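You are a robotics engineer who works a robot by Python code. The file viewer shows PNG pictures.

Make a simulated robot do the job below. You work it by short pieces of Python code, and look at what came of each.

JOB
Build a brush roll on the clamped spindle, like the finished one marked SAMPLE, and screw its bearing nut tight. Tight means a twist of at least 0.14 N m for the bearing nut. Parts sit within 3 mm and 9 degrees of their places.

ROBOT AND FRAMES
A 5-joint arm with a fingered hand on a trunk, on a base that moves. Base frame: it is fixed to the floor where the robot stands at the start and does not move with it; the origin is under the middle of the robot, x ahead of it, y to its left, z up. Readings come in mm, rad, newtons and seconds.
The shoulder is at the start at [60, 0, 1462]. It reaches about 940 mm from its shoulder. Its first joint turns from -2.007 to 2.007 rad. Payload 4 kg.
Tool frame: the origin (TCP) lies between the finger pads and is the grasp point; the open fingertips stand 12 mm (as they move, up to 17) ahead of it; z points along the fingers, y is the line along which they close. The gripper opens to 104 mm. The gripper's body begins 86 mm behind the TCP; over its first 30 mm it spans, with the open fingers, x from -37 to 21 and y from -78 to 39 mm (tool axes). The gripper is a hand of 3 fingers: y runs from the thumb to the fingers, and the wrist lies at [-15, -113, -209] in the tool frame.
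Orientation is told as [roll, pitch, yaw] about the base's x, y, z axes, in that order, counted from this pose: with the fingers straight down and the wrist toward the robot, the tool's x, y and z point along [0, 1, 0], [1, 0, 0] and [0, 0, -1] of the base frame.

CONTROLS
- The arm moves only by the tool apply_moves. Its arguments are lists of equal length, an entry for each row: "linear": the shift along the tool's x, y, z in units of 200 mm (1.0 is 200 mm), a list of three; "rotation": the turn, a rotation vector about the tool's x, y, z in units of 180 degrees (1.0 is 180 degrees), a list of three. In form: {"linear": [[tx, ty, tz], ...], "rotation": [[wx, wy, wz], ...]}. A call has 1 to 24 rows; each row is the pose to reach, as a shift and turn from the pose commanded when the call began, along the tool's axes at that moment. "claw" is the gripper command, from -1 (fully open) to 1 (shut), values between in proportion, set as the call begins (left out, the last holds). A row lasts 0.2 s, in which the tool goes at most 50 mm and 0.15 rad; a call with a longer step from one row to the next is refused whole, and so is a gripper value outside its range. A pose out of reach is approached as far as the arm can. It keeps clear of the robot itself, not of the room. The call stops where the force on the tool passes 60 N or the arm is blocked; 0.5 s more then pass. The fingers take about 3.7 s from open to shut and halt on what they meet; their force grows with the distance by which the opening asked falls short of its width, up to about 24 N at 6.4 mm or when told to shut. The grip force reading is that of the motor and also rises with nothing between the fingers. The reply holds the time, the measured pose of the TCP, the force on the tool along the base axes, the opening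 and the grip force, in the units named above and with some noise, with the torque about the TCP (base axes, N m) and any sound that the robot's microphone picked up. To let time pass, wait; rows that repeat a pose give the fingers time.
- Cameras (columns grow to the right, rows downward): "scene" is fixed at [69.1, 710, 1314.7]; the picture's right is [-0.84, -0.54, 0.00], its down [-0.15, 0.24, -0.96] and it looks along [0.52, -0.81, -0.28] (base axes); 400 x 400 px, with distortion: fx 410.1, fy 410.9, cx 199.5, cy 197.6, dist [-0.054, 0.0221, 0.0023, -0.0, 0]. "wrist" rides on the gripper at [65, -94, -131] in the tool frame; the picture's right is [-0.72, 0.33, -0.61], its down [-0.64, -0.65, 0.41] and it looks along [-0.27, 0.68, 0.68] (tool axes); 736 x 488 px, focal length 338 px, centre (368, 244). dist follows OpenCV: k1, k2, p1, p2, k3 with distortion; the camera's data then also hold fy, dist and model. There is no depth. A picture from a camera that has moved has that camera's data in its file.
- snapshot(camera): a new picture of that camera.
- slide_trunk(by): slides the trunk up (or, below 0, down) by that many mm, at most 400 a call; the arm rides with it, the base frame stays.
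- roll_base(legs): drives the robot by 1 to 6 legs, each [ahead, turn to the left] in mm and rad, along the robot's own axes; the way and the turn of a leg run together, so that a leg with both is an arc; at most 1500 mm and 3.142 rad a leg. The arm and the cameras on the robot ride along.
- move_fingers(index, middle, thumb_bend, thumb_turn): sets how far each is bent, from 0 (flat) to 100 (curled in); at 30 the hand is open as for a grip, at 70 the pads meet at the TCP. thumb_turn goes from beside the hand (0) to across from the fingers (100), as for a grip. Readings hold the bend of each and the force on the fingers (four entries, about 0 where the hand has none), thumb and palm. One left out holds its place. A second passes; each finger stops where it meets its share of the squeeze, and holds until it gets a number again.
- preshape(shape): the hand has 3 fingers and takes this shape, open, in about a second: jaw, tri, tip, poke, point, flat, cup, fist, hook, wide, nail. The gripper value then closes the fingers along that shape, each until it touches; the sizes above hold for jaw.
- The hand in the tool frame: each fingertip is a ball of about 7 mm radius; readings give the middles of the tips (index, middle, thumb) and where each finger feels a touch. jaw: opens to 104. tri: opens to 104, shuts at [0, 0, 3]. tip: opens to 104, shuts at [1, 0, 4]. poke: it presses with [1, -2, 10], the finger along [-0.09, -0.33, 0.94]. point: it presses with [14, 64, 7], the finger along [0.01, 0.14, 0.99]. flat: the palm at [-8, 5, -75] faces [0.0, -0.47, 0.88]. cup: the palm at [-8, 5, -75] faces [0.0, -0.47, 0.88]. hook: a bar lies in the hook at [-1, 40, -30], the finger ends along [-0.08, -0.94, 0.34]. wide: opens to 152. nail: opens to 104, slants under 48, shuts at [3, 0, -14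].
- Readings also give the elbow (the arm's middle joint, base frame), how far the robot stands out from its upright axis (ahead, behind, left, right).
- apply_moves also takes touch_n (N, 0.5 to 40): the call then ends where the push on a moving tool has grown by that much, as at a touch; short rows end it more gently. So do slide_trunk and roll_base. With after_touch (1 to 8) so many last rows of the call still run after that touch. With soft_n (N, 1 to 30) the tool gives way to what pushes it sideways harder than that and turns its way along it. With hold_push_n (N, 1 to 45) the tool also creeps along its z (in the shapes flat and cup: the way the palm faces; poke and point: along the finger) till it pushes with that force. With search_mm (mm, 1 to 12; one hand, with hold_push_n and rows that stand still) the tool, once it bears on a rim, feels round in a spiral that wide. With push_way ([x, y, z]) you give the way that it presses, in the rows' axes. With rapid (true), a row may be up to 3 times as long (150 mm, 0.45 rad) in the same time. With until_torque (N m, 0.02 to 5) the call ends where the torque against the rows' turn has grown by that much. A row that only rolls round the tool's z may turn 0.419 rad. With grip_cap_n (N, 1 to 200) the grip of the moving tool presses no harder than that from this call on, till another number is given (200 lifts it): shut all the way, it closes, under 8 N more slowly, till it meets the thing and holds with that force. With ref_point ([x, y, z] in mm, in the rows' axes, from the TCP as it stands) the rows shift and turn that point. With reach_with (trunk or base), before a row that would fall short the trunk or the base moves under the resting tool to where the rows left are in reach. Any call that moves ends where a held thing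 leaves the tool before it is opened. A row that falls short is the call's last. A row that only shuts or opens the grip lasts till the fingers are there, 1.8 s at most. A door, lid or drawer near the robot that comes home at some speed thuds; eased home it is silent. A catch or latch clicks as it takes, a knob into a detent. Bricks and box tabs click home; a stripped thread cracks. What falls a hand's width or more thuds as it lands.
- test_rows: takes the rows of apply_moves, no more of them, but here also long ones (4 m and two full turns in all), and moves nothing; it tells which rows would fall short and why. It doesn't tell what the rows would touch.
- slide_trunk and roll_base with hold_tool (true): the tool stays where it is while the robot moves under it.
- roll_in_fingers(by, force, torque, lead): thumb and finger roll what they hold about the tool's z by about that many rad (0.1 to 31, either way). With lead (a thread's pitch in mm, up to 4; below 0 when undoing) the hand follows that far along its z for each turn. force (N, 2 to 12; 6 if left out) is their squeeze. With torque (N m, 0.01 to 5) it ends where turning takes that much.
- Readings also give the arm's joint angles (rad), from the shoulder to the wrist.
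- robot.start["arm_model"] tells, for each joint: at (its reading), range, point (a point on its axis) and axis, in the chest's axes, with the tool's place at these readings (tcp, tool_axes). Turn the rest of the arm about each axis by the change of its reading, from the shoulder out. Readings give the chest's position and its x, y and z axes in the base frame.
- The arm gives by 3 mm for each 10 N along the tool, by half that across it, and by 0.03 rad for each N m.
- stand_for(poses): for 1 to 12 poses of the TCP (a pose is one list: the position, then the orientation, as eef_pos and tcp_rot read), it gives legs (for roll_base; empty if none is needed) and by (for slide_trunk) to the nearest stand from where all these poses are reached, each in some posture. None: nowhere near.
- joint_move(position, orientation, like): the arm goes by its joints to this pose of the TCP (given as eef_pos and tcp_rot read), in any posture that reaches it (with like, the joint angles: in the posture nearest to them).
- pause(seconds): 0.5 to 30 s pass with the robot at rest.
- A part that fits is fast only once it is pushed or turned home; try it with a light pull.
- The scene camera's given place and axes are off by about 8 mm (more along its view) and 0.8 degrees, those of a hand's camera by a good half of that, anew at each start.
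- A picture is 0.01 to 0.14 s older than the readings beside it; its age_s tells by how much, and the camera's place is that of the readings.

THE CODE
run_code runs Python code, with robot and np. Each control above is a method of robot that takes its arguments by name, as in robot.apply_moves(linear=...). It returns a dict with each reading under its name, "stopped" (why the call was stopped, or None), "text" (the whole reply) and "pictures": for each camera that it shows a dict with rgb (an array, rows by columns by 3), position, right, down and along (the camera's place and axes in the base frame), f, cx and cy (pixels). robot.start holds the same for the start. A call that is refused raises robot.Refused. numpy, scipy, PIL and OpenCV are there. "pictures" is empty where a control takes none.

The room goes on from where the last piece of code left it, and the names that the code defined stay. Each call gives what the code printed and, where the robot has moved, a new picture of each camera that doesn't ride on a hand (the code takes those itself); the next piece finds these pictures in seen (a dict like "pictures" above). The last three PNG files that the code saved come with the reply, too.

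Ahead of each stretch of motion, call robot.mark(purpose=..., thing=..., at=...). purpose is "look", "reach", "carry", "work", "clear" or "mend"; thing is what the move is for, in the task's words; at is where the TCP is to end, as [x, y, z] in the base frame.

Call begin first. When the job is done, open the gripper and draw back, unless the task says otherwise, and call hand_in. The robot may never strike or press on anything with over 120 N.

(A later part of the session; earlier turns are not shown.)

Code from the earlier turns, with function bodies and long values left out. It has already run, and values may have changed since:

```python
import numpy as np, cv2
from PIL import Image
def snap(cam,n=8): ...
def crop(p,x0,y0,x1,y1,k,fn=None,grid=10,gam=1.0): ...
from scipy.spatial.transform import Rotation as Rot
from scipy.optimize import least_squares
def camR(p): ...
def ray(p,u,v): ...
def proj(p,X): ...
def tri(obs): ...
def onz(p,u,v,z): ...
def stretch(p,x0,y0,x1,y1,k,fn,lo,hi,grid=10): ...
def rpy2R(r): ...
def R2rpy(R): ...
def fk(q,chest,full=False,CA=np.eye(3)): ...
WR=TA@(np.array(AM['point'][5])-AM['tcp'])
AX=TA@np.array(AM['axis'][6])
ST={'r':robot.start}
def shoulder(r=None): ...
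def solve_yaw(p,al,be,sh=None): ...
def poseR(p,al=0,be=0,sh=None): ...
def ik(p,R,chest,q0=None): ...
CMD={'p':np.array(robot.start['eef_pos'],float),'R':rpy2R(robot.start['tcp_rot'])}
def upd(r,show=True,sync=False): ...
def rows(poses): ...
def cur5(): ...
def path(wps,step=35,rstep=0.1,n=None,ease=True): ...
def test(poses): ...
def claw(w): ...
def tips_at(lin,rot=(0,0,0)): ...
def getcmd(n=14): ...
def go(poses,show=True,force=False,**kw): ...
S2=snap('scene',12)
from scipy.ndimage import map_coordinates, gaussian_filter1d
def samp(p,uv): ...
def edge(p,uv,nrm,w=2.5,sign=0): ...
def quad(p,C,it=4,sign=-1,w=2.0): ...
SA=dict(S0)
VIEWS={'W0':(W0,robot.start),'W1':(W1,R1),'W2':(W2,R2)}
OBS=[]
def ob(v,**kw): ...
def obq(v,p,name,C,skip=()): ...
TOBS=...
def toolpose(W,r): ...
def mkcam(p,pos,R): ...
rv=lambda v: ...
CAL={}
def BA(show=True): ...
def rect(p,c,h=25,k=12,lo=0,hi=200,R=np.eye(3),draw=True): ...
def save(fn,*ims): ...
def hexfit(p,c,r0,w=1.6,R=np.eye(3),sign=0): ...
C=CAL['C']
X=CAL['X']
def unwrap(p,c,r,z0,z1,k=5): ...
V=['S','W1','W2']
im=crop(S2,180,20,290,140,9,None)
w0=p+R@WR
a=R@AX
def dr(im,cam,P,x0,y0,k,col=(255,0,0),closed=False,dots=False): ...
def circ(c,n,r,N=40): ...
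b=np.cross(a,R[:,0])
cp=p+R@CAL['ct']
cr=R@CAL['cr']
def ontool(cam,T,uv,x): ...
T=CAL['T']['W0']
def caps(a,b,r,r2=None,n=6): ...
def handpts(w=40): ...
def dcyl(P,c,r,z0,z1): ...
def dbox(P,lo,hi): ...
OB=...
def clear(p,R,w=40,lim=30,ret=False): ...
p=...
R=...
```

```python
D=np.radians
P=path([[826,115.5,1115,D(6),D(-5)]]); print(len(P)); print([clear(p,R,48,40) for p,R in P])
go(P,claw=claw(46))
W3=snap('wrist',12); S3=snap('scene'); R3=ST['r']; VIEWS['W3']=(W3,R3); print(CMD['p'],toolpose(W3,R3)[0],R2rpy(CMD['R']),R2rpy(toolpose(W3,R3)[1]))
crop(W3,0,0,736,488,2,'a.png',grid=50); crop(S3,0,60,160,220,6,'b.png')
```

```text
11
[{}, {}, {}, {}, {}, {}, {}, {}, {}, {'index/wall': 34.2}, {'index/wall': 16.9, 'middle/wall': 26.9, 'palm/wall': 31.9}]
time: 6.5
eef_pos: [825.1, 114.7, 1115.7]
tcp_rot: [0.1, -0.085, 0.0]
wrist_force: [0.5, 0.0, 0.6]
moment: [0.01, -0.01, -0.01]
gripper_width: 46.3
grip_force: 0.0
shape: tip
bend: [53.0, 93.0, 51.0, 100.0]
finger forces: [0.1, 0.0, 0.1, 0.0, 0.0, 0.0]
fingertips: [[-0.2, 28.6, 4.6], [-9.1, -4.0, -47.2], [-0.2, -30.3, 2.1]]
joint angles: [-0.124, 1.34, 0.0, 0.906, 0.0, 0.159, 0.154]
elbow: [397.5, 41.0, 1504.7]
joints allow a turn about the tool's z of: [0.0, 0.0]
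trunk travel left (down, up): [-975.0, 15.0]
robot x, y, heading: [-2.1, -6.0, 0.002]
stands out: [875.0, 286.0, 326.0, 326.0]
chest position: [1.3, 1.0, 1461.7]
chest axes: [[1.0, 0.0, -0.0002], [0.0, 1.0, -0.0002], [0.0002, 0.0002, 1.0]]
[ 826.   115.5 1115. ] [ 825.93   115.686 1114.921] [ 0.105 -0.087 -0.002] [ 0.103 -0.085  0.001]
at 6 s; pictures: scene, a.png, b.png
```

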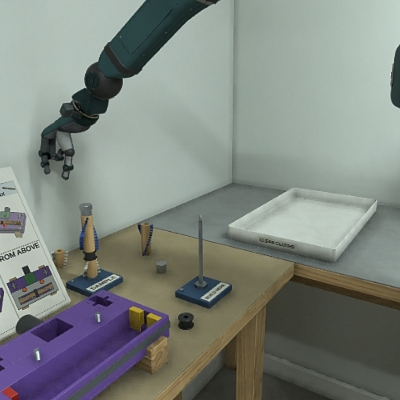

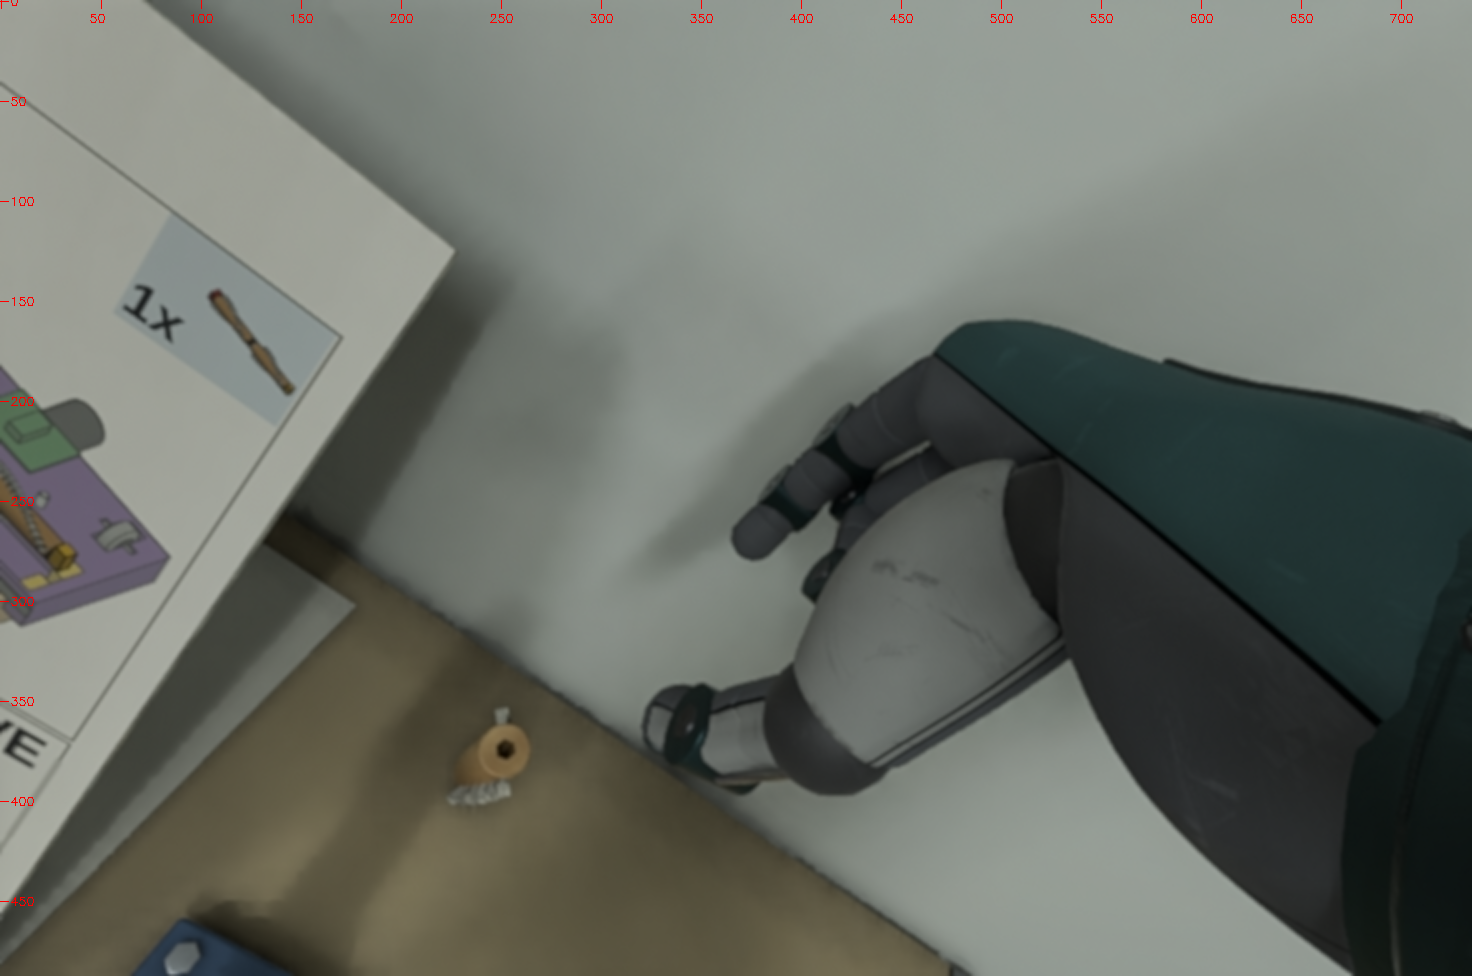

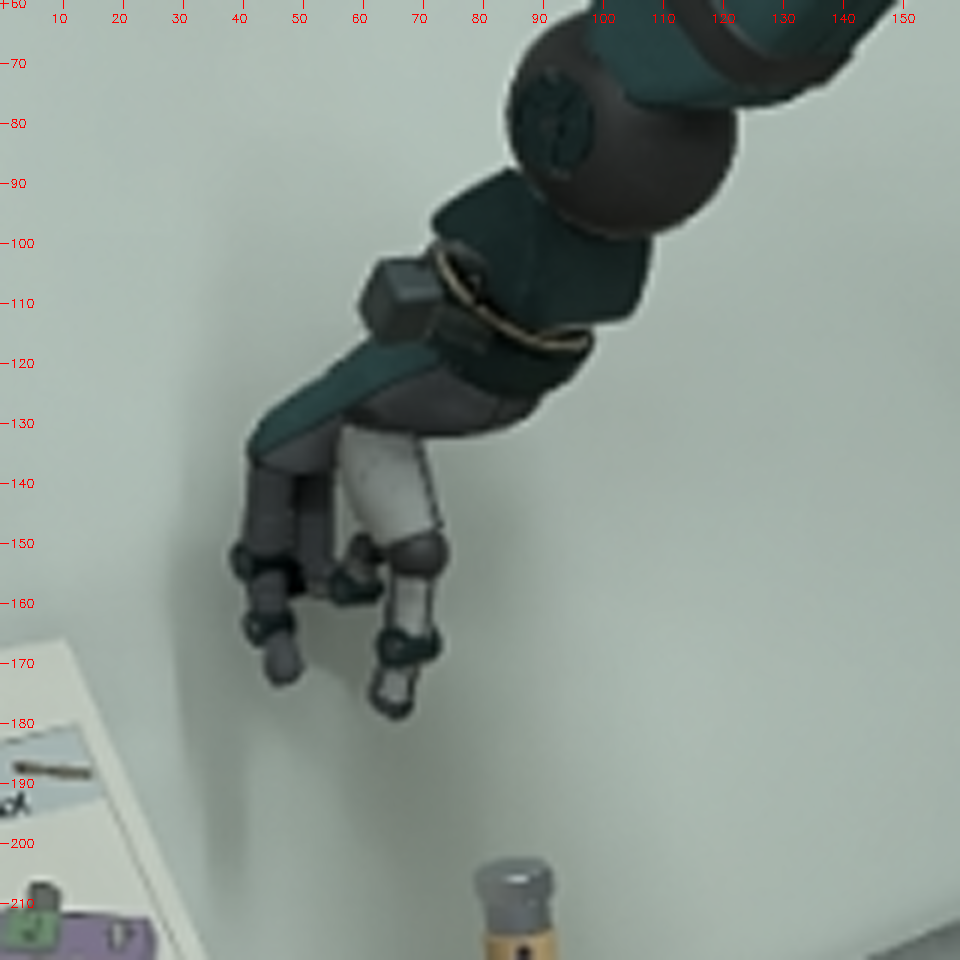

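```python
def circfit(p,c,r0,w=2.0,R=np.eye(3),ang=None,fixr=False):
    c=np.array(c,float); th=np.radians(np.arange(0,360,4) if ang is None else ang); t=np.arange(r0-w,r0+w,0.04)
    Dd=np.stack([np.cos(th),np.sin(th),0*th],1)@R.T
    I=samp(p,proj(p,(c+Dd[:,None]*t[None,:,None]).reshape(-1,3)).reshape(len(th),len(t),2))
    g=np.linalg.norm(gaussian_filter1d(I,8,axis=1,order=1,mode='nearest'),axis=2); rr=t[g.argmax(1)]
    E=np.stack([rr*np.cos(th),rr*np.sin(th)],1)
    s=least_squares(lambda x:np.r_[np.linalg.norm(E-x[:2],axis=1)-x[2],(x[2]-r0)*(100 if fixr else 0)],[0,0,r0],loss='cauchy',f_scale=.15)
    return c+R@np.r_[s.x[:2],0],s.x[2],np.median(np.abs(s.fun))
def wcam(W,T): return mkcam(W,T[0]+T[1]@CAL['ct'],T[1]@CAL['cr'])
def scam(S): return mkcam(S,CAL['C']['S']['position'],camR(CAL['C']['S']))
c3=wcam(W3,toolpose(W3,R3)); print(proj(c3,X['short']),proj(c3,X['sbL']))
cc=circfit(c3,onz(c3,252.5,374,920.6),12); print(cc); uv=proj(c3,cc[0]); print(uv)
ob('W3',short=uv,sbL=(91.3,478.3),cardfoot=(177.5,302.5),cardtop=(227.8,125)); ob('W2',cardfoot=(296,120.5)); ob('S',cardtop=(10.3,165.8)); ob('W0',cardtop=(332.3,19.3))
TOBS+=[('S','W3',0,(46.5,170.2)),('S','W3',2,(64.8,175.7))]
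BA(); C=CAL['C'];X=CAL['X']
print('wall',tri([(C['W3'],317,291),(C['S'],37.5,208)]))
for uv in ((175,277),(250,328),(400,428)): print(onz(C['W3'],*uv,881))
print(hexfit(C['W3'],X['short'],4.2))
save('a.png',rect(C['W3'],X['short'],25,12,0,170),rect(C['W3'],X['short']-[0,0,3],25,12,0,170))
save('b.png',unwrap(C['W3'],X['short'],17,876,926))
stretch(W3,290,200,420,320,6,'c.png',90,150)
```

```text
[249.804 377.516] [ 84.625 485.779]
(array([843.6  , 117.614, 920.6  ]), np.float64(11.877406815574107), np.float64(0.14197572020789906))
[251.809 374.849]
cost 34.90913685348993 104
[  2.06   -2.727  -2.911  -7.76    1.28    3.892   9.145 -10.071   2.096  -2.477  10.574  10.659] 
 [0.92  0.842 0.869 1.415 1.68  1.413 2.229 2.838 2.49  2.955 3.183 1.489]
[[ 0.131  0.035 -0.907  0.35  -0.053  0.002]
 [-0.515  0.15   0.482  0.309  0.377 -0.106]
 [ 0.804 -0.202  0.083 -0.176 -0.577 -0.003]
 [-0.388  0.063  0.184 -0.376  0.149  0.212]]
B0 [464.   88.6 893.8] [0.9 0.9 0.8] []
B1 [441.4  89.3 893.7] [0.9 0.9 0.8] []
B2 [438.4   8.4 893.8] [1.  0.9 0.8] []
B3 [461.4   7.7 893.8] [0.9 0.9 0.8] []
L0 [688.1 181.9 893.8] [1.1 1.  0.8] []
L1 [664.  183.  893.8] [1.  1.  0.8] [('W0', [0.5, -0.1])]
L2 [661.6 101.7 893.7] [1.  0.9 0.8] []
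L3 [685.4 100.7 893.8] [1.  1.  0.8] []
boltL [513.4  81.7 896. ] [0.9 0.9 0.8] []
boltR [511.   11.5 896. ] [1.  0.9 0.9] []
cardfoot [879.4 215.1 884.7] [1.3 1.1 1.5] []
cardtop [ 837.7  216.3 1145.9] [1.2 1.  0.9] []
collar [487.1  47.2 901.1] [0.9 0.9 0.8] []
long [710.8 -49.  960.5] [1.8 1.2 1.1] []
nut [617.   13.3 900.8] [1.1 1.  1. ] []
pulley [447.9 162.8 897.8] [0.9 1.  0.8] []
sampnut [ 710.   140.5 1062.3] [1.2 0.9 0.8] []
sbL [736.1 174.9 896.5] [1. 1. 1.] [('S', [-0.7, 0.0])]
short [843.1 117.2 919.7] [1.1 1.  0.9] [('W0', [0.1, -0.5])]
stud [ 487.1   47.2 1050.8] [0.9 0.9 0.7] []
W1 W1 0 [-0.163 -0.538]
S W1 0 [0.424 0.701]
S W1 2 [-0.291 -1.229]
S W2 0 [0.128 0.624]
S W2 2 [-0.396  0.164]
S W3 0 [0.632 0.591]
S W3 2 [-0.109 -0.891]
wall (array([ 891.684,  123.342, 1019.084]), [np.float64(3.0243228570454757), np.float64(3.0243228570452643)])
[902.739 235.321 881.   ]
[899.668 139.642 881.   ]
[894.699 -81.411 881.   ]
{'off': array([ 0.72, -0.08]), 'AF': np.float64(7.61), 'vertex': np.float64(36.4), 'rms': np.float64(0.13)}
at 6 s; pictures: a.png, b.png, c.png
```

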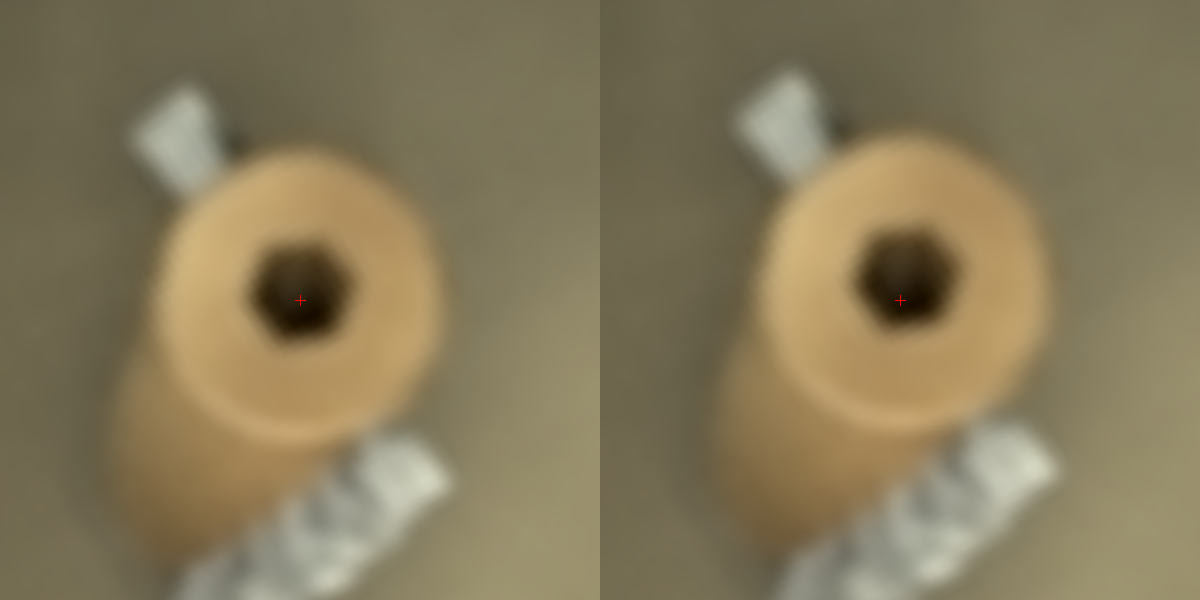

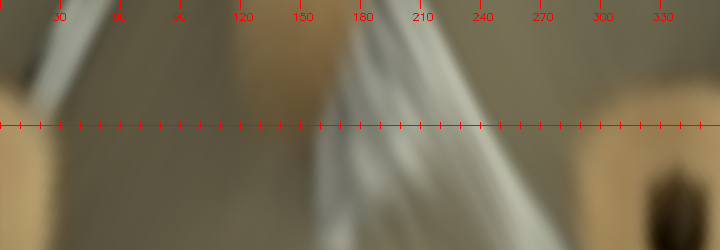

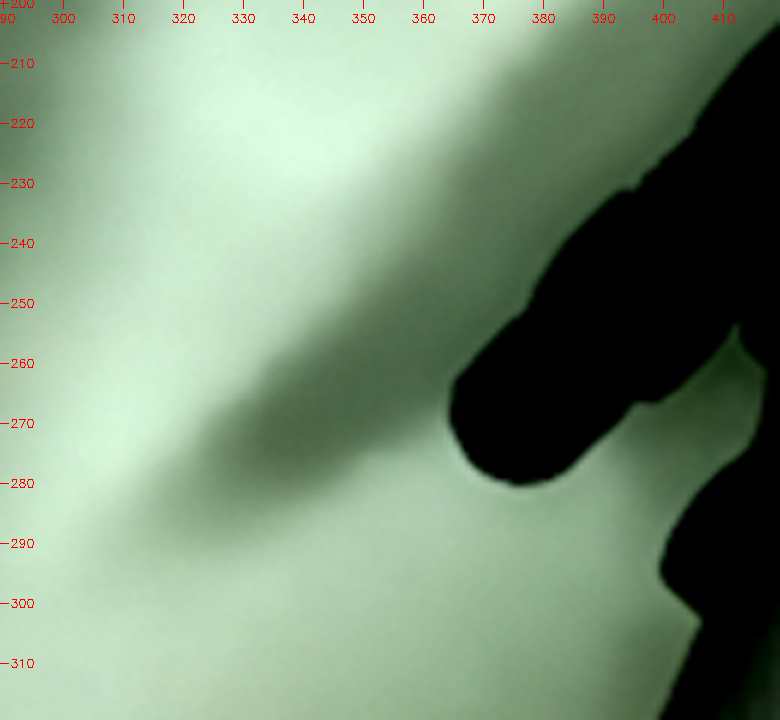

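```python
OB['wall']=lambda P:899+0.025*(P[:,1]-120)-P[:,0]
for z in (1000,980,965,955,945): print(z,clear(np.r_[CMD['p'][:2],z],CMD['R'],46))
for al,be in ((0,0),(2,-1),(3,-2)):
  for z in (935,916):
    p=np.r_[X['short'][:2],z]; R=poseR(p,D(al),D(be)); print(al,be,z,clear(p,R,40),[ik(p,R,np.array([1,1,cz]))[0][3].round(2) for cz in (1462,1305,1290,1275)])
p=np.r_[X['short'][:2]-[2,0],1115]; print(ik(p,poseR(p,D(2),D(-1)),np.array([1,1,1462])))
```

```text
1000 {'index/wall': 24.2}
980 {'index/wall': 24.2}
965 {'index/wall': 24.2, 'cam/sample': 27.3}
955 {'index/wall': 24.2, 'cam/sample': 19.5, 'wrist/sample': 26.6, 'bracket/sample': 25.4}
945 {'index/wall': 24.2, 'cam/sample': 11.2, 'wrist/sample': 21.7, 'bracket/sample': 18.9}
0 0 935 {'index/wall': 6.1, 'middle/wall': 12.1, 'palm/wall': 12.1, 'cam/sample': 18.3, 'cam/card': 27.4, 'bracket/sample': 29.6} [np.float64(0.21), np.float64(0.37), np.float64(0.46), np.float64(0.53)]
0 0 916 {'index/wall': 6.1, 'index/table': 24.0, 'middle/wall': 12.1, 'thumb/table': 24.5, 'palm/wall': 12.1, 'cam/sample': 10.7, 'cam/card': 27.4, 'bracket/sample': 21.1} [np.float64(0.21), np.float64(0.21), np.float64(0.33), np.float64(0.44)]
2 -1 935 {'index/wall': 6.2, 'middle/wall': 13.0, 'palm/wall': 14.0, 'cam/sample': 19.0, 'cam/card': 27.1, 'bracket/sample': 27.6} [np.float64(0.21), np.float64(0.47), np.float64(0.54), np.float64(0.59)]
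2 -1 916 {'index/wall': 6.2, 'index/table': 24.5, 'middle/wall': 13.0, 'thumb/table': 24.0, 'palm/wall': 14.0, 'cam/sample': 10.9, 'cam/card': 27.1, 'bracket/sample': 19.9} [np.float64(0.21), np.float64(0.33), np.float64(0.45), np.float64(0.53)]
3 -2 935 {'index/wall': 6.6, 'middle/wall': 13.8, 'palm/wall': 15.7, 'cam/sample': 17.7, 'cam/card': 27.3, 'bracket/sample': 25.6} [np.float64(0.21), np.float64(0.54), np.float64(0.6), np.float64(0.64)]
3 -2 916 {'index/wall': 6.6, 'index/table': 25.0, 'middle/wall': 13.8, 'thumb/table': 23.5, 'palm/wall': 15.7, 'cam/sample': 9.8, 'cam/card': 27.3, 'wrist/sample': 28.6, 'bracket/sample': 18.8} [np.float64(0.21), np.float64(0.44), np.float64(0.52), np.float64(0.58)]
(array([-0.126,  1.471,  0.   ,  0.6  ,  0.   ,  0.407,  0.057]), np.float64(0.021523753420809474))
at 6 s; pictures: none, as the robot has not moved
```

```python
def look(name,n=10):
    W=snap('wrist',n); S=snap('scene',n); r=ST['r']; T=toolpose(W,r); LK[name]=(W,S,r,T)
    print(name,'cmd',CMD['p'].round(1),np.degrees(R2rpy(CMD['R'])).round(2),'meas',T[0].round(1),np.degrees(R2rpy(T[1])).round(2))
    return wcam(W,T),scam(S),T
LK={}
robot.mark(purpose='reach',thing='short brush section',at=[843,117,915])
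upd(robot.slide_trunk(by=-170)); CMD['p'],CMD['R']=getcmd()
cw,cs,T=look('W4')
crop(cw,0,0,736,488,2,'a.png',grid=50); crop(cs,20,130,170,300,6,'b.png')
cc=circfit(cw,X['short'],12); print(cc,hexfit(cw,cc[0],4.2))
save('c.png',rect(cw,X['short'],25,14,0,170))
```

```text
time: 9.1
eef_pos: [824.4, 115.6, 944.8]
tcp_rot: [0.102, -0.087, 0.0]
wrist_force: [-0.2, -0.2, -1.1]
moment: [0.01, 0.0, 0.01]
gripper_width: 46.3
grip_force: 0.0
shape: tip
bend: [53.0, 93.0, 51.0, 100.0]
finger forces: [0.1, 0.0, 0.1, 0.1, 0.0, 0.0]
fingertips: [[-0.2, 28.6, 4.6], [-9.1, -4.0, -47.2], [-0.2, -30.3, 2.1]]
joint angles: [-0.124, 1.344, 0.0, 0.906, 0.0, 0.152, 0.154]
elbow: [395.6, 41.7, 1333.4]
trunk travel left (down, up): [-805.0, 185.0]
robot x, y, heading: [-2.1, -6.0, 0.002]
stands out: [875.0, 286.0, 326.0, 326.0]
chest position: [0.1, 0.5, 1294.3]
chest axes: [[1.0, 0.0, -0.0001], [0.0, 1.0, -0.0001], [0.0001, 0.0001, 1.0]]
W4 cmd [825.2 115.5 944.9] [ 6.04 -5.04 -0.07] meas [824.9 115.7 944.7] [ 5.9  -4.99  0.04]
(array([844.125, 116.647, 919.697]), np.float64(11.683252483810445), np.float64(0.5800925448195979)) {'off': array([ 0.29, -0.24]), 'AF': np.float64(8.02), 'vertex': np.float64(50.0), 'rms': np.float64(0.7)}
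at 9 s; pictures: scene, a.png, b.png, c.png
```

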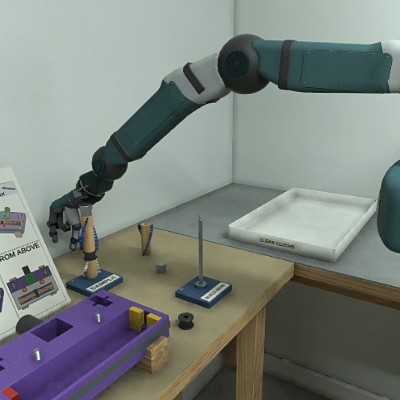

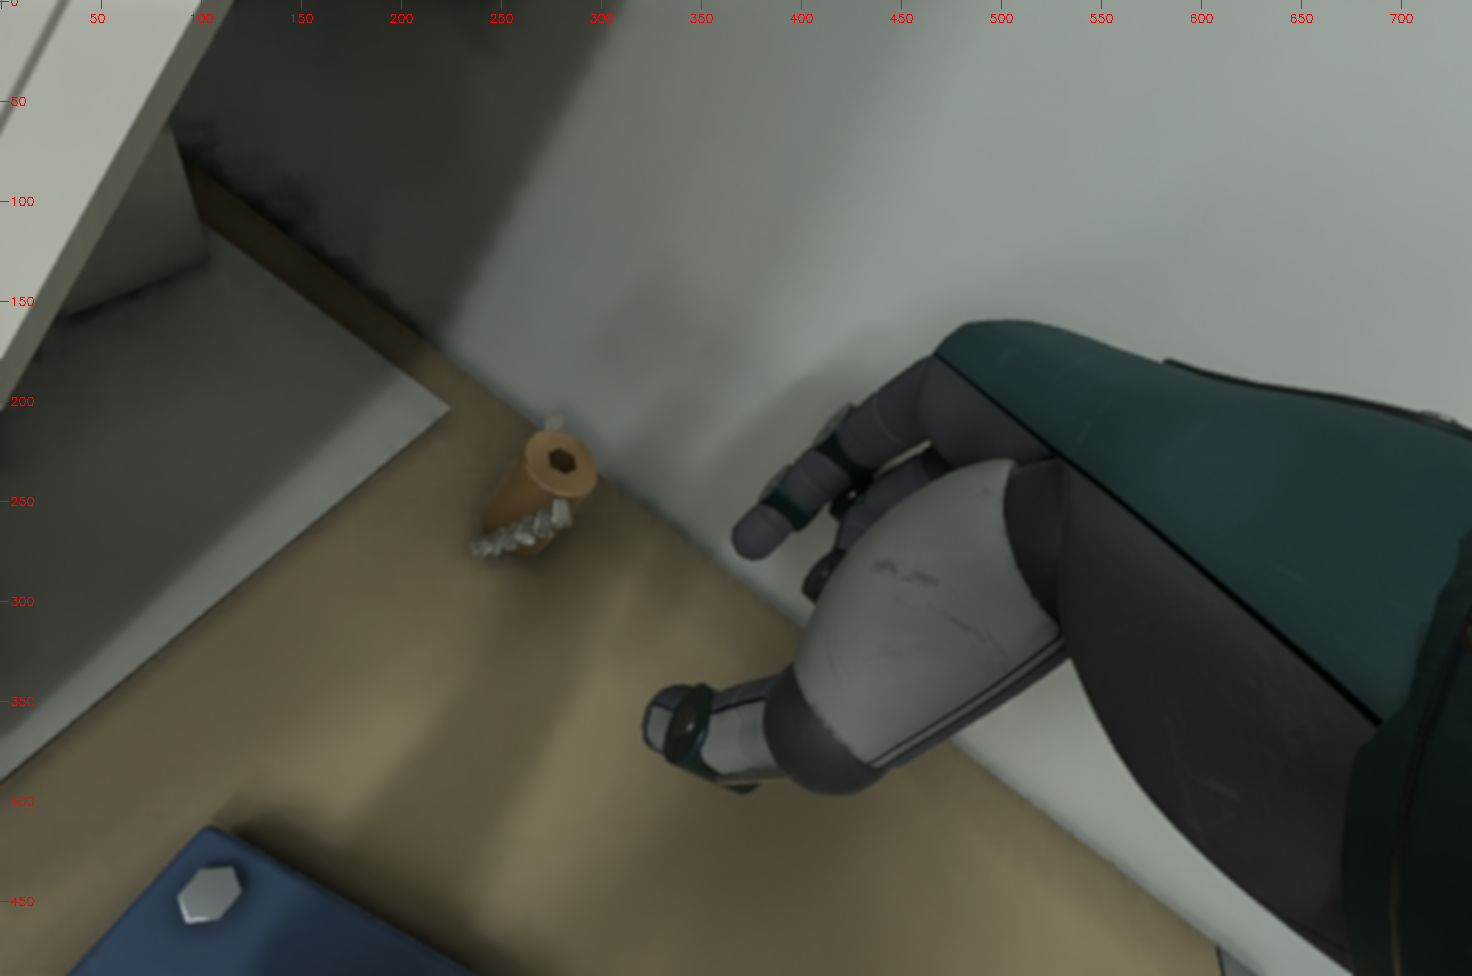

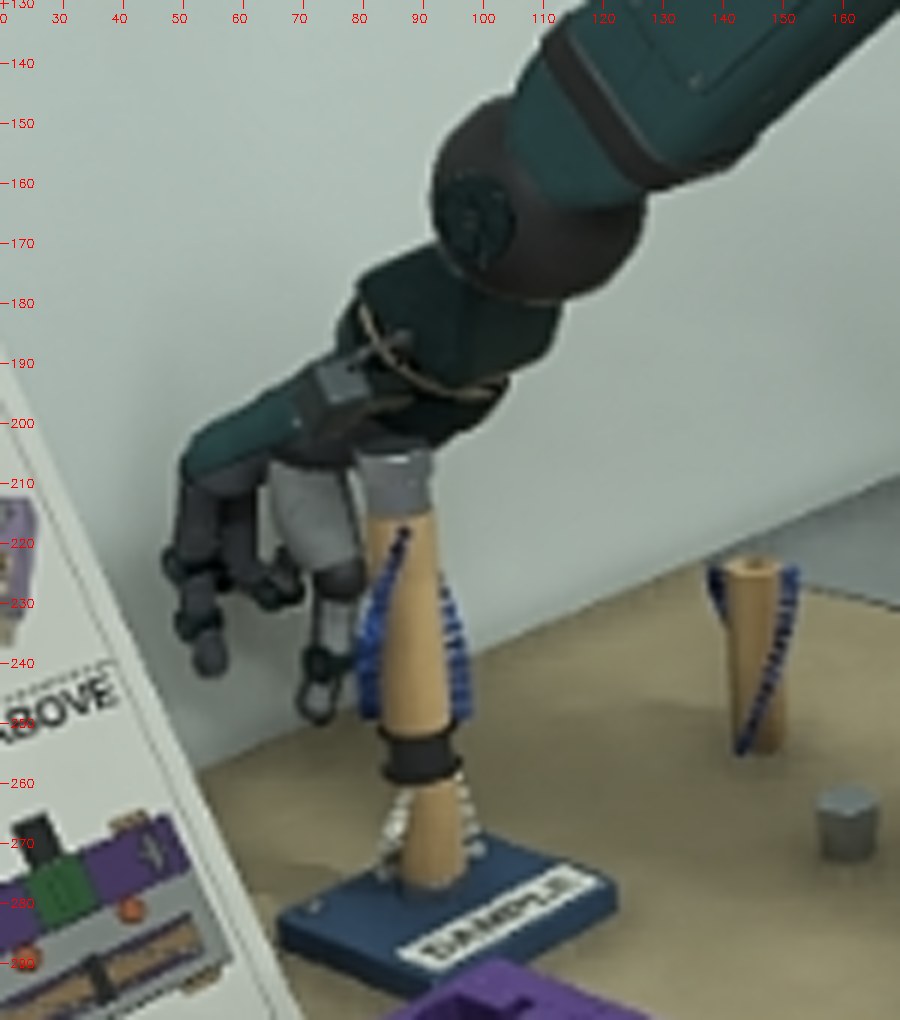

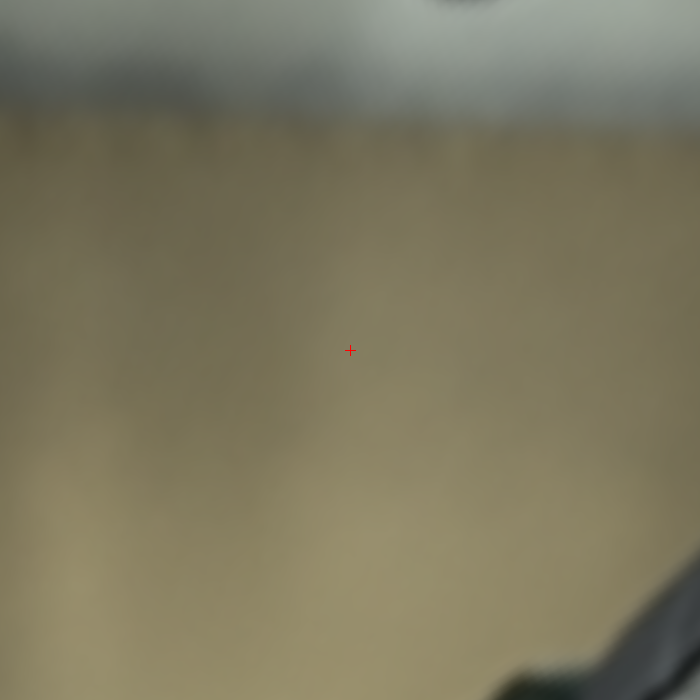

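```python
c0=onz(cw,280,230,919.7); cc=circfit(cw,c0,12); print(cc,hexfit(cw,cc[0],4.2))
print(proj(cw,X['sbL']),proj(cw,X['cardfoot']))
for uv in ((200,160),(250,199),(350,272),(560,435)): print(onz(cw,*uv,880))
print(onz(cw,0,390,884),onz(cw,225,203.5,884))
save('c.png',rect(cw,cc[0],25,14,0,170),crop(cw,225,195,325,295,7))
d=np.abs(cs['rgb']-SA['rgb']); q=dict(cs); q['rgb']=d*4; crop(q,0,150,400,400,3,'b.png',grid=50)
```

```text
(array([855.636, 173.434, 919.7  ]), np.float64(11.88622392992969), np.float64(0.14317923467379323)) {'off': array([0.82, 0.08]), 'AF': np.float64(8.08), 'vertex': np.float64(39.4), 'rms': np.float64(0.09)}
[106.732 445.654] [226.253 202.266]
[901.706 250.768 880.   ]
[899.545 206.54  880.   ]
[899.223 111.419 880.   ]
[ 888.366 -141.201  880.   ]
[738.026 219.484 884.   ] [878.457 215.245 884.   ]
at 9 s; pictures: c.png, b.png
```

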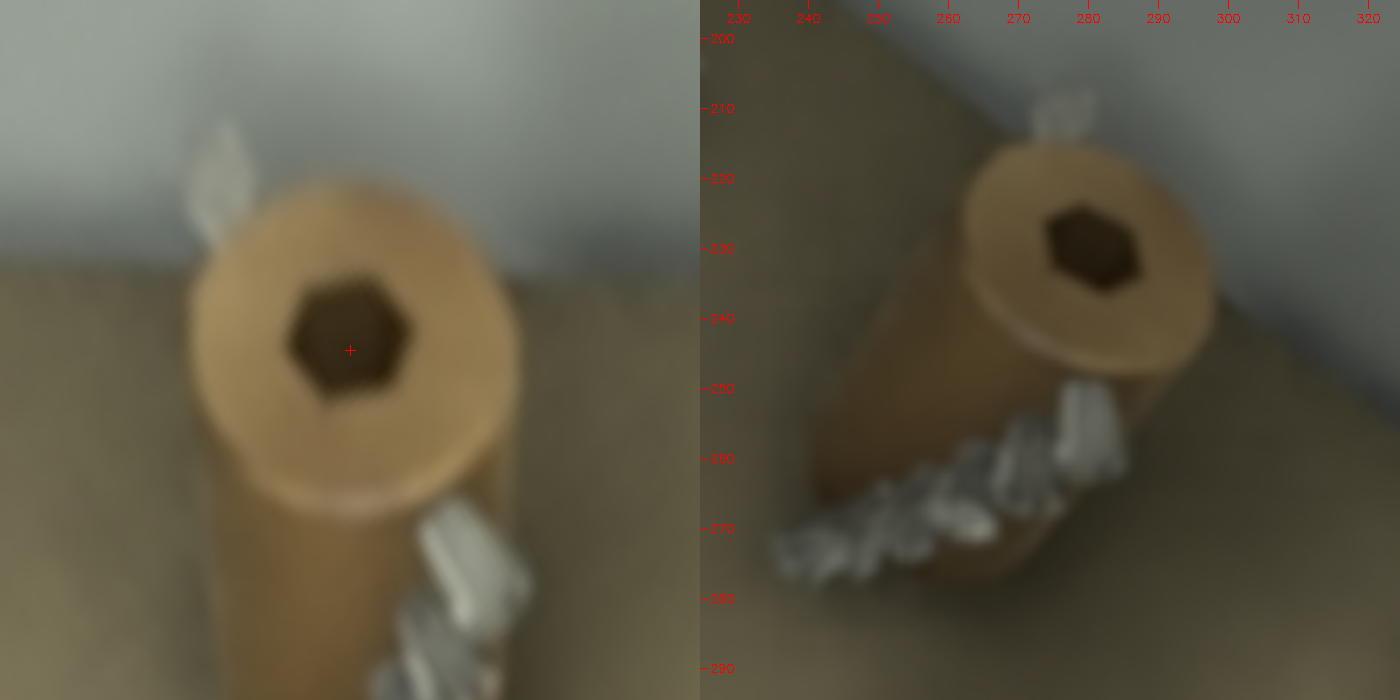

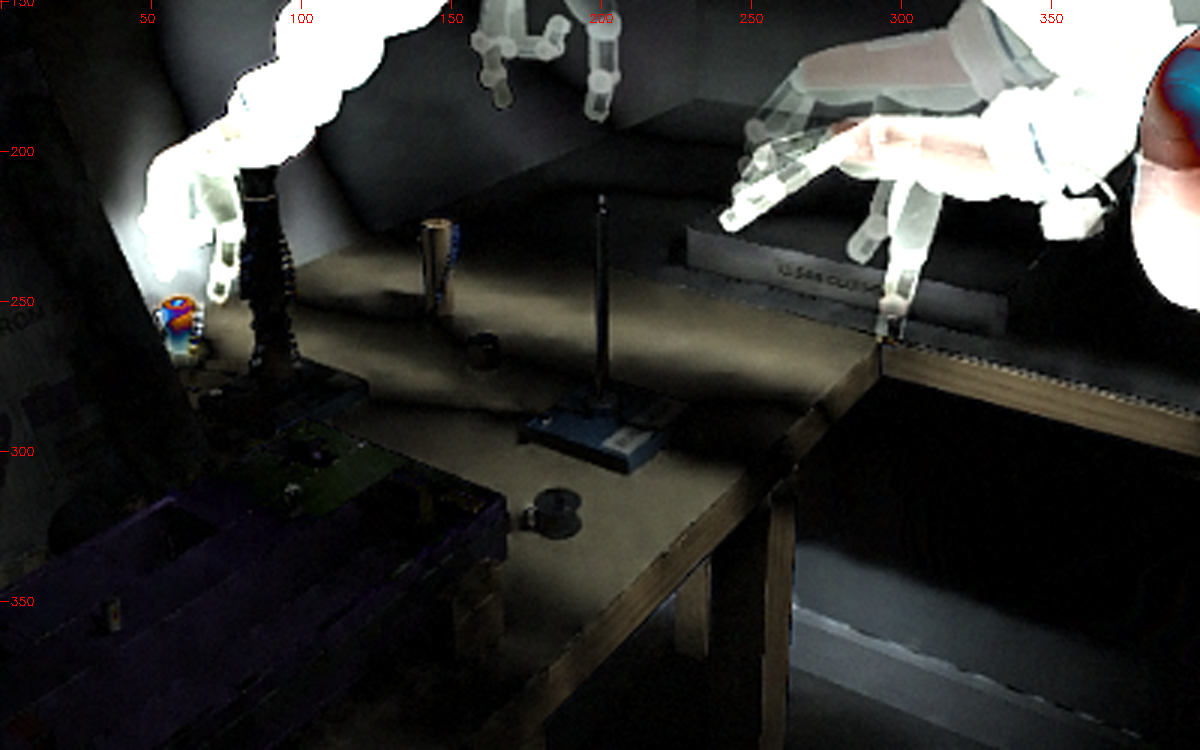

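```python
VIEWS['W4']=(LK['W4'][0],LK['W4'][2])
ob('W4',sbL=(104.8,446.8),cardfoot=(225.3,203.7))
OBS=[o for o in OBS if not(o[0]=='W3' and o[1]=='short')]; ob('W3',short=proj(C['W3'],X['short']+[.7,-.08,0]))
uvh=proj(cw,cc[0]+[.82,.08,0]); TOBS.append(('W3','W3',0,(375.7,268.5)))
BA(); C=CAL['C'];X=CAL['X']
SH=onz(C['W4'],*uvh,X['short'][2]); print('short now',SH)
for uv in ((110,88),(250,199),(350,272),(400,311),(500,389)): print(onz(C['W4'],*uv,X['short'][2]-40))
def dcard(P):
    a=np.array([689,0,880.]); b=np.array([838,0,1146.]); u=(b-a)/np.linalg.norm(b-a); n=np.array([u[2],0,-u[0]])
    Q=np.c_[(P-a)@u,P[:,1],(P-a)@n]; return dbox(Q,[0,215,0],[np.linalg.norm(b-a),600,8])
OB['card']=dcard
for al in (-30,-20,0,20,30,40):
  for be in (-8,-4,0,4,8,12):
    g=SH-[0,0,8]; R=poseR(g,D(al),D(be)); p=g-R@[0,0,3.5]; o=clear(p,R,36,15); print(al,be,min(o.values()),o,ik(p,R,np.array([0,.5,1294]))[0][3].round(2))
```

```text
cost 36.26915981088325 110
[  1.803  -2.825  -2.88   -7.942   0.727   3.871   8.876 -10.384   2.14   -2.871  10.315  10.276] 
 [0.754 0.779 0.827 1.283 1.444 1.4   2.131 2.767 2.462 2.935 3.092 1.449]
[[ 0.026  0.01  -0.959  0.306 -0.068 -0.032]
 [-0.596  0.128  0.442  0.281  0.384 -0.182]
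 [ 0.848 -0.179 -0.096 -0.257 -0.538  0.085]
 [-0.53   0.16  -0.074 -0.338  0.265  0.039]
 [ 0.263 -0.071  0.539  0.154 -0.143  0.184]]
B0 [463.8  88.4 893.5] [0.9 0.8 0.7] []
B1 [441.2  89.1 893.4] [0.9 0.8 0.7] []
B2 [438.2   8.2 893.4] [0.9 0.8 0.7] []
B3 [461.2   7.5 893.4] [0.9 0.8 0.7] []
L0 [687.9 181.7 893.4] [1.  0.8 0.7] []
L1 [663.8 182.9 893.4] [0.9 0.8 0.7] [('W0', [0.5, -0.1])]
L2 [661.4 101.5 893.4] [0.9 0.8 0.7] []
L3 [685.2 100.6 893.4] [1.  0.8 0.7] []
boltL [513.2  81.5 895.7] [0.9 0.8 0.8] []
boltR [510.9  11.4 895.6] [0.9 0.8 0.8] []
cardfoot [879.1 215.  883.9] [1.2 0.9 1.3] []
cardtop [ 837.6  216.2 1145.5] [1.1 0.9 0.9] []
collar [487.   47.  900.8] [0.9 0.7 0.8] []
long [710.8 -49.2 960.1] [1.8 1.1 1.1] []
nut [616.9  13.2 900.5] [1.  0.8 0.9] []
pulley [447.6 162.6 897.6] [0.9 0.8 0.8] []
sampnut [ 709.9  140.4 1061.9] [1.1 0.8 0.8] []
sbL [735.7 174.9 896.2] [0.9 0.8 0.9] [('S', [-0.7, 0.0])]
short [843.5 117.  919. ] [0.9 0.8 0.9] []
stud [ 487.    47.  1050.6] [0.9 0.7 0.7] []
W1 W1 0 [-0.201 -1.   ]
S W1 0 [0.367 0.627]
S W1 2 [-0.356 -1.282]
S W2 0 [0.017 0.575]
S W2 2 [-0.513  0.129]
S W3 0 [0.589 0.533]
S W3 2 [-0.162 -0.939]
W3 W3 0 [-0.125  1.109]
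short now [857.566 173.307 918.986]
[908.16  326.485 878.986]
[900.954 206.609 878.986]
[900.627 110.802 878.986]
[898.128  56.698 878.986]
[892.6   -62.987 878.986]
-30 -8 -15.4 {'palm/card': 8.9, 'cam/sample': 13.8, 'wrist/sample': -15.4, 'bracket/sample': -7.6} 0.65
-30 -4 -6.6 {'palm/card': 7.9, 'wrist/sample': -6.6, 'wrist/card': 13.2, 'bracket/sample': -1.9} 0.54
-30 0 1.7 {'palm/card': 7.2, 'wrist/sample': 1.7, 'wrist/card': 9.6, 'bracket/sample': 3.0} 0.34
-30 4 6.0 {'palm/card': 6.4, 'wrist/sample': 9.8, 'wrist/card': 6.0, 'bracket/sample': 9.2} 0.21
-30 8 2.5 {'palm/card': 5.2, 'cam/sample': 13.5, 'wrist/card': 2.5} 0.21
-30 12 0.5 {'palm/card': 4.3, 'cam/sample': 8.9, 'wrist/card': 0.5, 'bracket/card': 10.1} 0.21
-20 -8 -6.9 {'index/wall': 13.7, 'middle/wall': 11.1, 'palm/card': 13.8, 'wrist/sample': -2.8, 'bracket/sample': -6.9} 0.48
-20 -4 2.1 {'index/wall': 13.3, 'middle/wall': 9.1, 'palm/card': 12.3, 'wrist/sample': 6.6, 'bracket/sample': 2.1} 0.21
-20 0 7.5 {'index/wall': 12.8, 'middle/wall': 7.5, 'palm/wall': 13.9, 'palm/card': 11.3, 'wrist/card': 14.3, 'bracket/sample': 14.1} 0.21
-20 4 6.3 {'index/wall': 12.5, 'middle/wall': 6.3, 'palm/wall': 10.4, 'palm/card': 10.7, 'wrist/card': 12.2} 0.21
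-20 8 5.6 {'index/wall': 12.9, 'middle/wall': 5.6, 'palm/wall': 7.7, 'palm/card': 10.6, 'wrist/card': 9.0, 'bracket/card': 12.2} 0.21
-20 12 5.6 {'index/wall': 14.2, 'middle/wall': 5.6, 'palm/wall': 6.0, 'palm/card': 11.0, 'wrist/card': 6.2, 'bracket/card': 7.6} 0.21
0 -8 0.5 {'index/wall': 0.5, 'middle/wall': 3.8, 'palm/wall': 9.7, 'wrist/sample': 4.9, 'bracket/sample': 3.6} 0.21
0 -4 -2.5 {'index/wall': -2.5, 'middle/wall': 1.1, 'palm/wall': 3.8, 'bracket/sample': 14.5} 0.21
0 0 -5.4 {'index/wall': -5.4, 'middle/wall': -1.5, 'palm/wall': -1.9} 0.21
0 4 -8.0 {'index/wall': -8.0, 'middle/wall': -6.2, 'palm/wall': -7.6} 0.21
0 8 -13.0 {'index/wall': -10.5, 'middle/wall': -11.5, 'palm/wall': -13.0, 'cam/card': 13.0} 0.21
0 12 -18.3 {'index/wall': -12.7, 'middle/wall': -16.7, 'palm/wall': -18.3, 'cam/card': 5.5} 0.21
20 -8 -10.2 {'index/wall': 0.7, 'middle/wall': 9.9, 'wrist/sample': -10.2, 'bracket/sample': -8.0} 0.59
20 -4 -7.5 {'index/wall': -1.9, 'middle/wall': 8.4, 'palm/wall': 11.8, 'wrist/sample': -2.0, 'bracket/sample': -7.5} 0.44
20 0 -4.1 {'index/wall': -4.1, 'middle/wall': 7.3, 'palm/wall': 7.0, 'wrist/sample': 7.0, 'bracket/sample': -0.3} 0.21
20 4 -6.0 {'index/wall': -6.0, 'middle/wall': 6.7, 'palm/wall': 2.5, 'cam/card': 8.6, 'bracket/sample': 9.2} 0.21
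20 8 -7.3 {'index/wall': -7.3, 'middle/wall': 6.5, 'palm/wall': -1.3, 'cam/card': -0.3} 0.21
20 12 -8.0 {'index/wall': -8.0, 'middle/wall': 5.6, 'palm/wall': -4.4, 'cam/card': -3.4} 0.21
30 -8 -15.2 {'index/wall': 5.4, 'wrist/sample': -12.1, 'bracket/sample': -15.2} 0.73
30 -4 -15.1 {'index/wall': 3.5, 'wrist/sample': -12.2, 'bracket/sample': -15.1} 0.66
30 0 -9.8 {'index/wall': 2.0, 'middle/wall': 14.8, 'wrist/sample': -8.1, 'bracket/sample': -9.8} 0.58
30 4 -11.7 {'index/wall': 1.0, 'palm/wall': 13.7, 'cam/card': 12.3, 'wrist/sample': -2.0, 'bracket/sample': -11.7} 0.46
30 8 -5.7 {'index/wall': 0.6, 'palm/wall': 11.4, 'cam/card': 6.7, 'wrist/sample': 4.6, 'bracket/sample': -5.7} 0.21
30 12 -0.0 {'index/wall': 1.0, 'palm/wall': 10.0, 'cam/card': 7.1, 'wrist/sample': 11.3, 'bracket/sample': -0.0} 0.21
40 -8 -17.4 {'index/wall': 10.7, 'cam/sample': 3.8, 'wrist/sample': -15.5, 'bracket/sample': -17.4} 0.82
40 -4 -18.2 {'index/wall': 9.9, 'cam/sample': 9.8, 'wrist/sample': -11.5, 'bracket/sample': -18.2} 0.79
40 0 -17.6 {'index/wall': 9.1, 'wrist/sample': -7.6, 'bracket/sample': -17.6} 0.75
40 4 -13.6 {'index/wall': 8.7, 'wrist/sample': -10.3, 'bracket/sample': -13.6} 0.71
40 8 -16.4 {'index/wall': 8.9, 'wrist/sample': -10.3, 'bracket/sample': -16.4} 0.66
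40 12 -11.7 {'index/wall': 9.7, 'wrist/sample': -8.3, 'bracket/sample': -11.7} 0.6
at 9 s; pictures: none, as the robot has not moved
```

```python
def dense(P,k=4):
    out=[]; p0,R0_=CMD['p'],CMD['R']
    for p,R in P:
        w=Rot.from_matrix(R0_.T@R).as_rotvec()
        out+=[(p0+(p-p0)*t,R0_@rv(w*t)) for t in np.arange(1,k+1)/k]; p0,R0_=p,R
    return out
def pclear(P,w=40,lim=25):
    o={}
    for p,R in dense(P):
        for k,d in clear(p,R,w,lim).items(): o[k]=min(d,o.get(k,99))
    return o
def tcp_for(g,al,be=0,off=(0,-0.5,3.5)):
    p=np.array(g,float)
    for i in range(3): R=poseR(p,D(al),D(be)); p=np.array(g)-R@np.array(off)
    return np.r_[p,D(al),D(be)]
G=tcp_for(SH-[0,0,8],-18,-1); print(G)
Hh=G+[-2,0,65,0,0]
P=path([[836,135,975,D(-1),D(-3)],Hh],step=20); print(len(P),pclear(P,44)); test(P)
for dz in (40,20,0): print(clear(G[:3]+[0,0,dz],P[-1][1],42,20))
print(ik(*P[-1],np.array([0,.5,1294])))
```

```text
[857.32  174.449 914.323  -0.314  -0.017]
9 {'index/wall': 10.2, 'cam/sample': 13.3, 'wrist/sample': 22.0, 'bracket/sample': 19.4, 'middle/wall': 8.0, 'palm/wall': 12.9, 'palm/card': 2.8, 'thumb/card': 23.1}
every row is in reach
fingertips at the last pose, as now bent (base frame): [[880.0, 190.0, 976.0], [848.0, 177.0, 1027.0], [831.0, 157.0, 976.0]]
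{'index/wall': 9.4, 'middle/wall': 6.0, 'palm/wall': 11.8, 'palm/card': 6.7, 'wrist/card': 18.6}
{'index/wall': 9.4, 'middle/wall': 6.0, 'palm/wall': 11.8, 'palm/card': 10.0, 'wrist/card': 16.2}
{'index/wall': 9.4, 'middle/wall': 6.0, 'palm/wall': 11.8, 'palm/card': 12.6, 'wrist/sample': 16.0, 'wrist/card': 16.3, 'bracket/sample': 14.0}
(array([-0.219,  1.549,  0.   ,  0.363,  0.   ,  0.506, -0.485]), np.float64(0.02546749263931468))
at 9 s; pictures: scene
```

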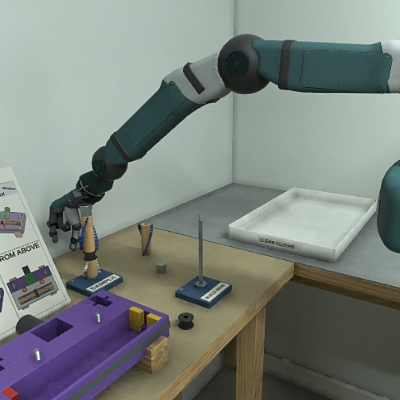

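```python
robot.mark(purpose='reach',thing='short brush section',at=G[:3].round().tolist())
upd(robot.roll_base(legs=[[30,0]],hold_tool=True)); CMD['p'],CMD['R']=getcmd()
cw,cs,T=look('W5')
def part(cw,c,r=4.1):
    h=hexfit(cw,c,r,2.5); c=np.array(c)+np.r_[h['off'],0]; h=hexfit(cw,c,r); return c+np.r_[h['off'],0],h
print(part(cw,SH)); print(proj(cw,X['sbL']),proj(cw,X['cardfoot']))
im=crop(cw,0,150,450,488,3,None,grid=50); dr(im,cw,[X['sbL'],X['cardfoot'],SH],0,150,3,dots=True); save('a.png',im)
im=crop(cs,20,170,120,270,8,None); dr(im,cs,T[0]+np.array(ST['r']['fingertips'])@T[1].T,20,170,8,dots=True); save('b.png',im)
```

```text
time: 10.8
eef_pos: [823.5, 115.7, 944.8]
tcp_rot: [0.107, -0.09, 0.001]
wrist_force: [-0.4, -0.3, -0.6]
moment: [0.02, 0.01, -0.02]
gripper_width: 46.3
grip_force: 0.0
shape: tip
bend: [53.0, 93.0, 51.0, 100.0]
finger forces: [0.0, 0.0, 0.0, 0.0, 0.0, 0.0]
fingertips: [[-0.2, 28.6, 4.6], [-9.1, -4.0, -47.2], [-0.2, -30.3, 2.1]]
joint angles: [-0.127, 1.244, 0.0, 1.121, 0.0, 0.037, 0.157]
elbow: [420.9, 41.5, 1366.0]
trunk travel left (down, up): [-807.0, 183.0]
robot x, y, heading: [29.6, -2.4, 0.0]
stands out: [844.0, 286.0, 326.0, 326.0]
chest position: [28.8, 1.4, 1294.3]
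chest axes: [[1.0, 0.0, 0.0002], [0.0, 1.0, -0.0001], [-0.0002, 0.0001, 1.0]]
W5 cmd [824. 115. 945.] [ 6.05 -5.07  0.12] meas [824.2 115.3 945.6] [ 6.09 -5.1   0.07]
(array([858.756, 173.757, 918.986]), {'off': array([ 0.01, -0.01]), 'AF': np.float64(8.22), 'vertex': np.float64(41.2), 'rms': np.float64(0.08)})
[106.124 444.009] [225.57  203.265]
at 11 s; pictures: scene, a.png, b.png
```

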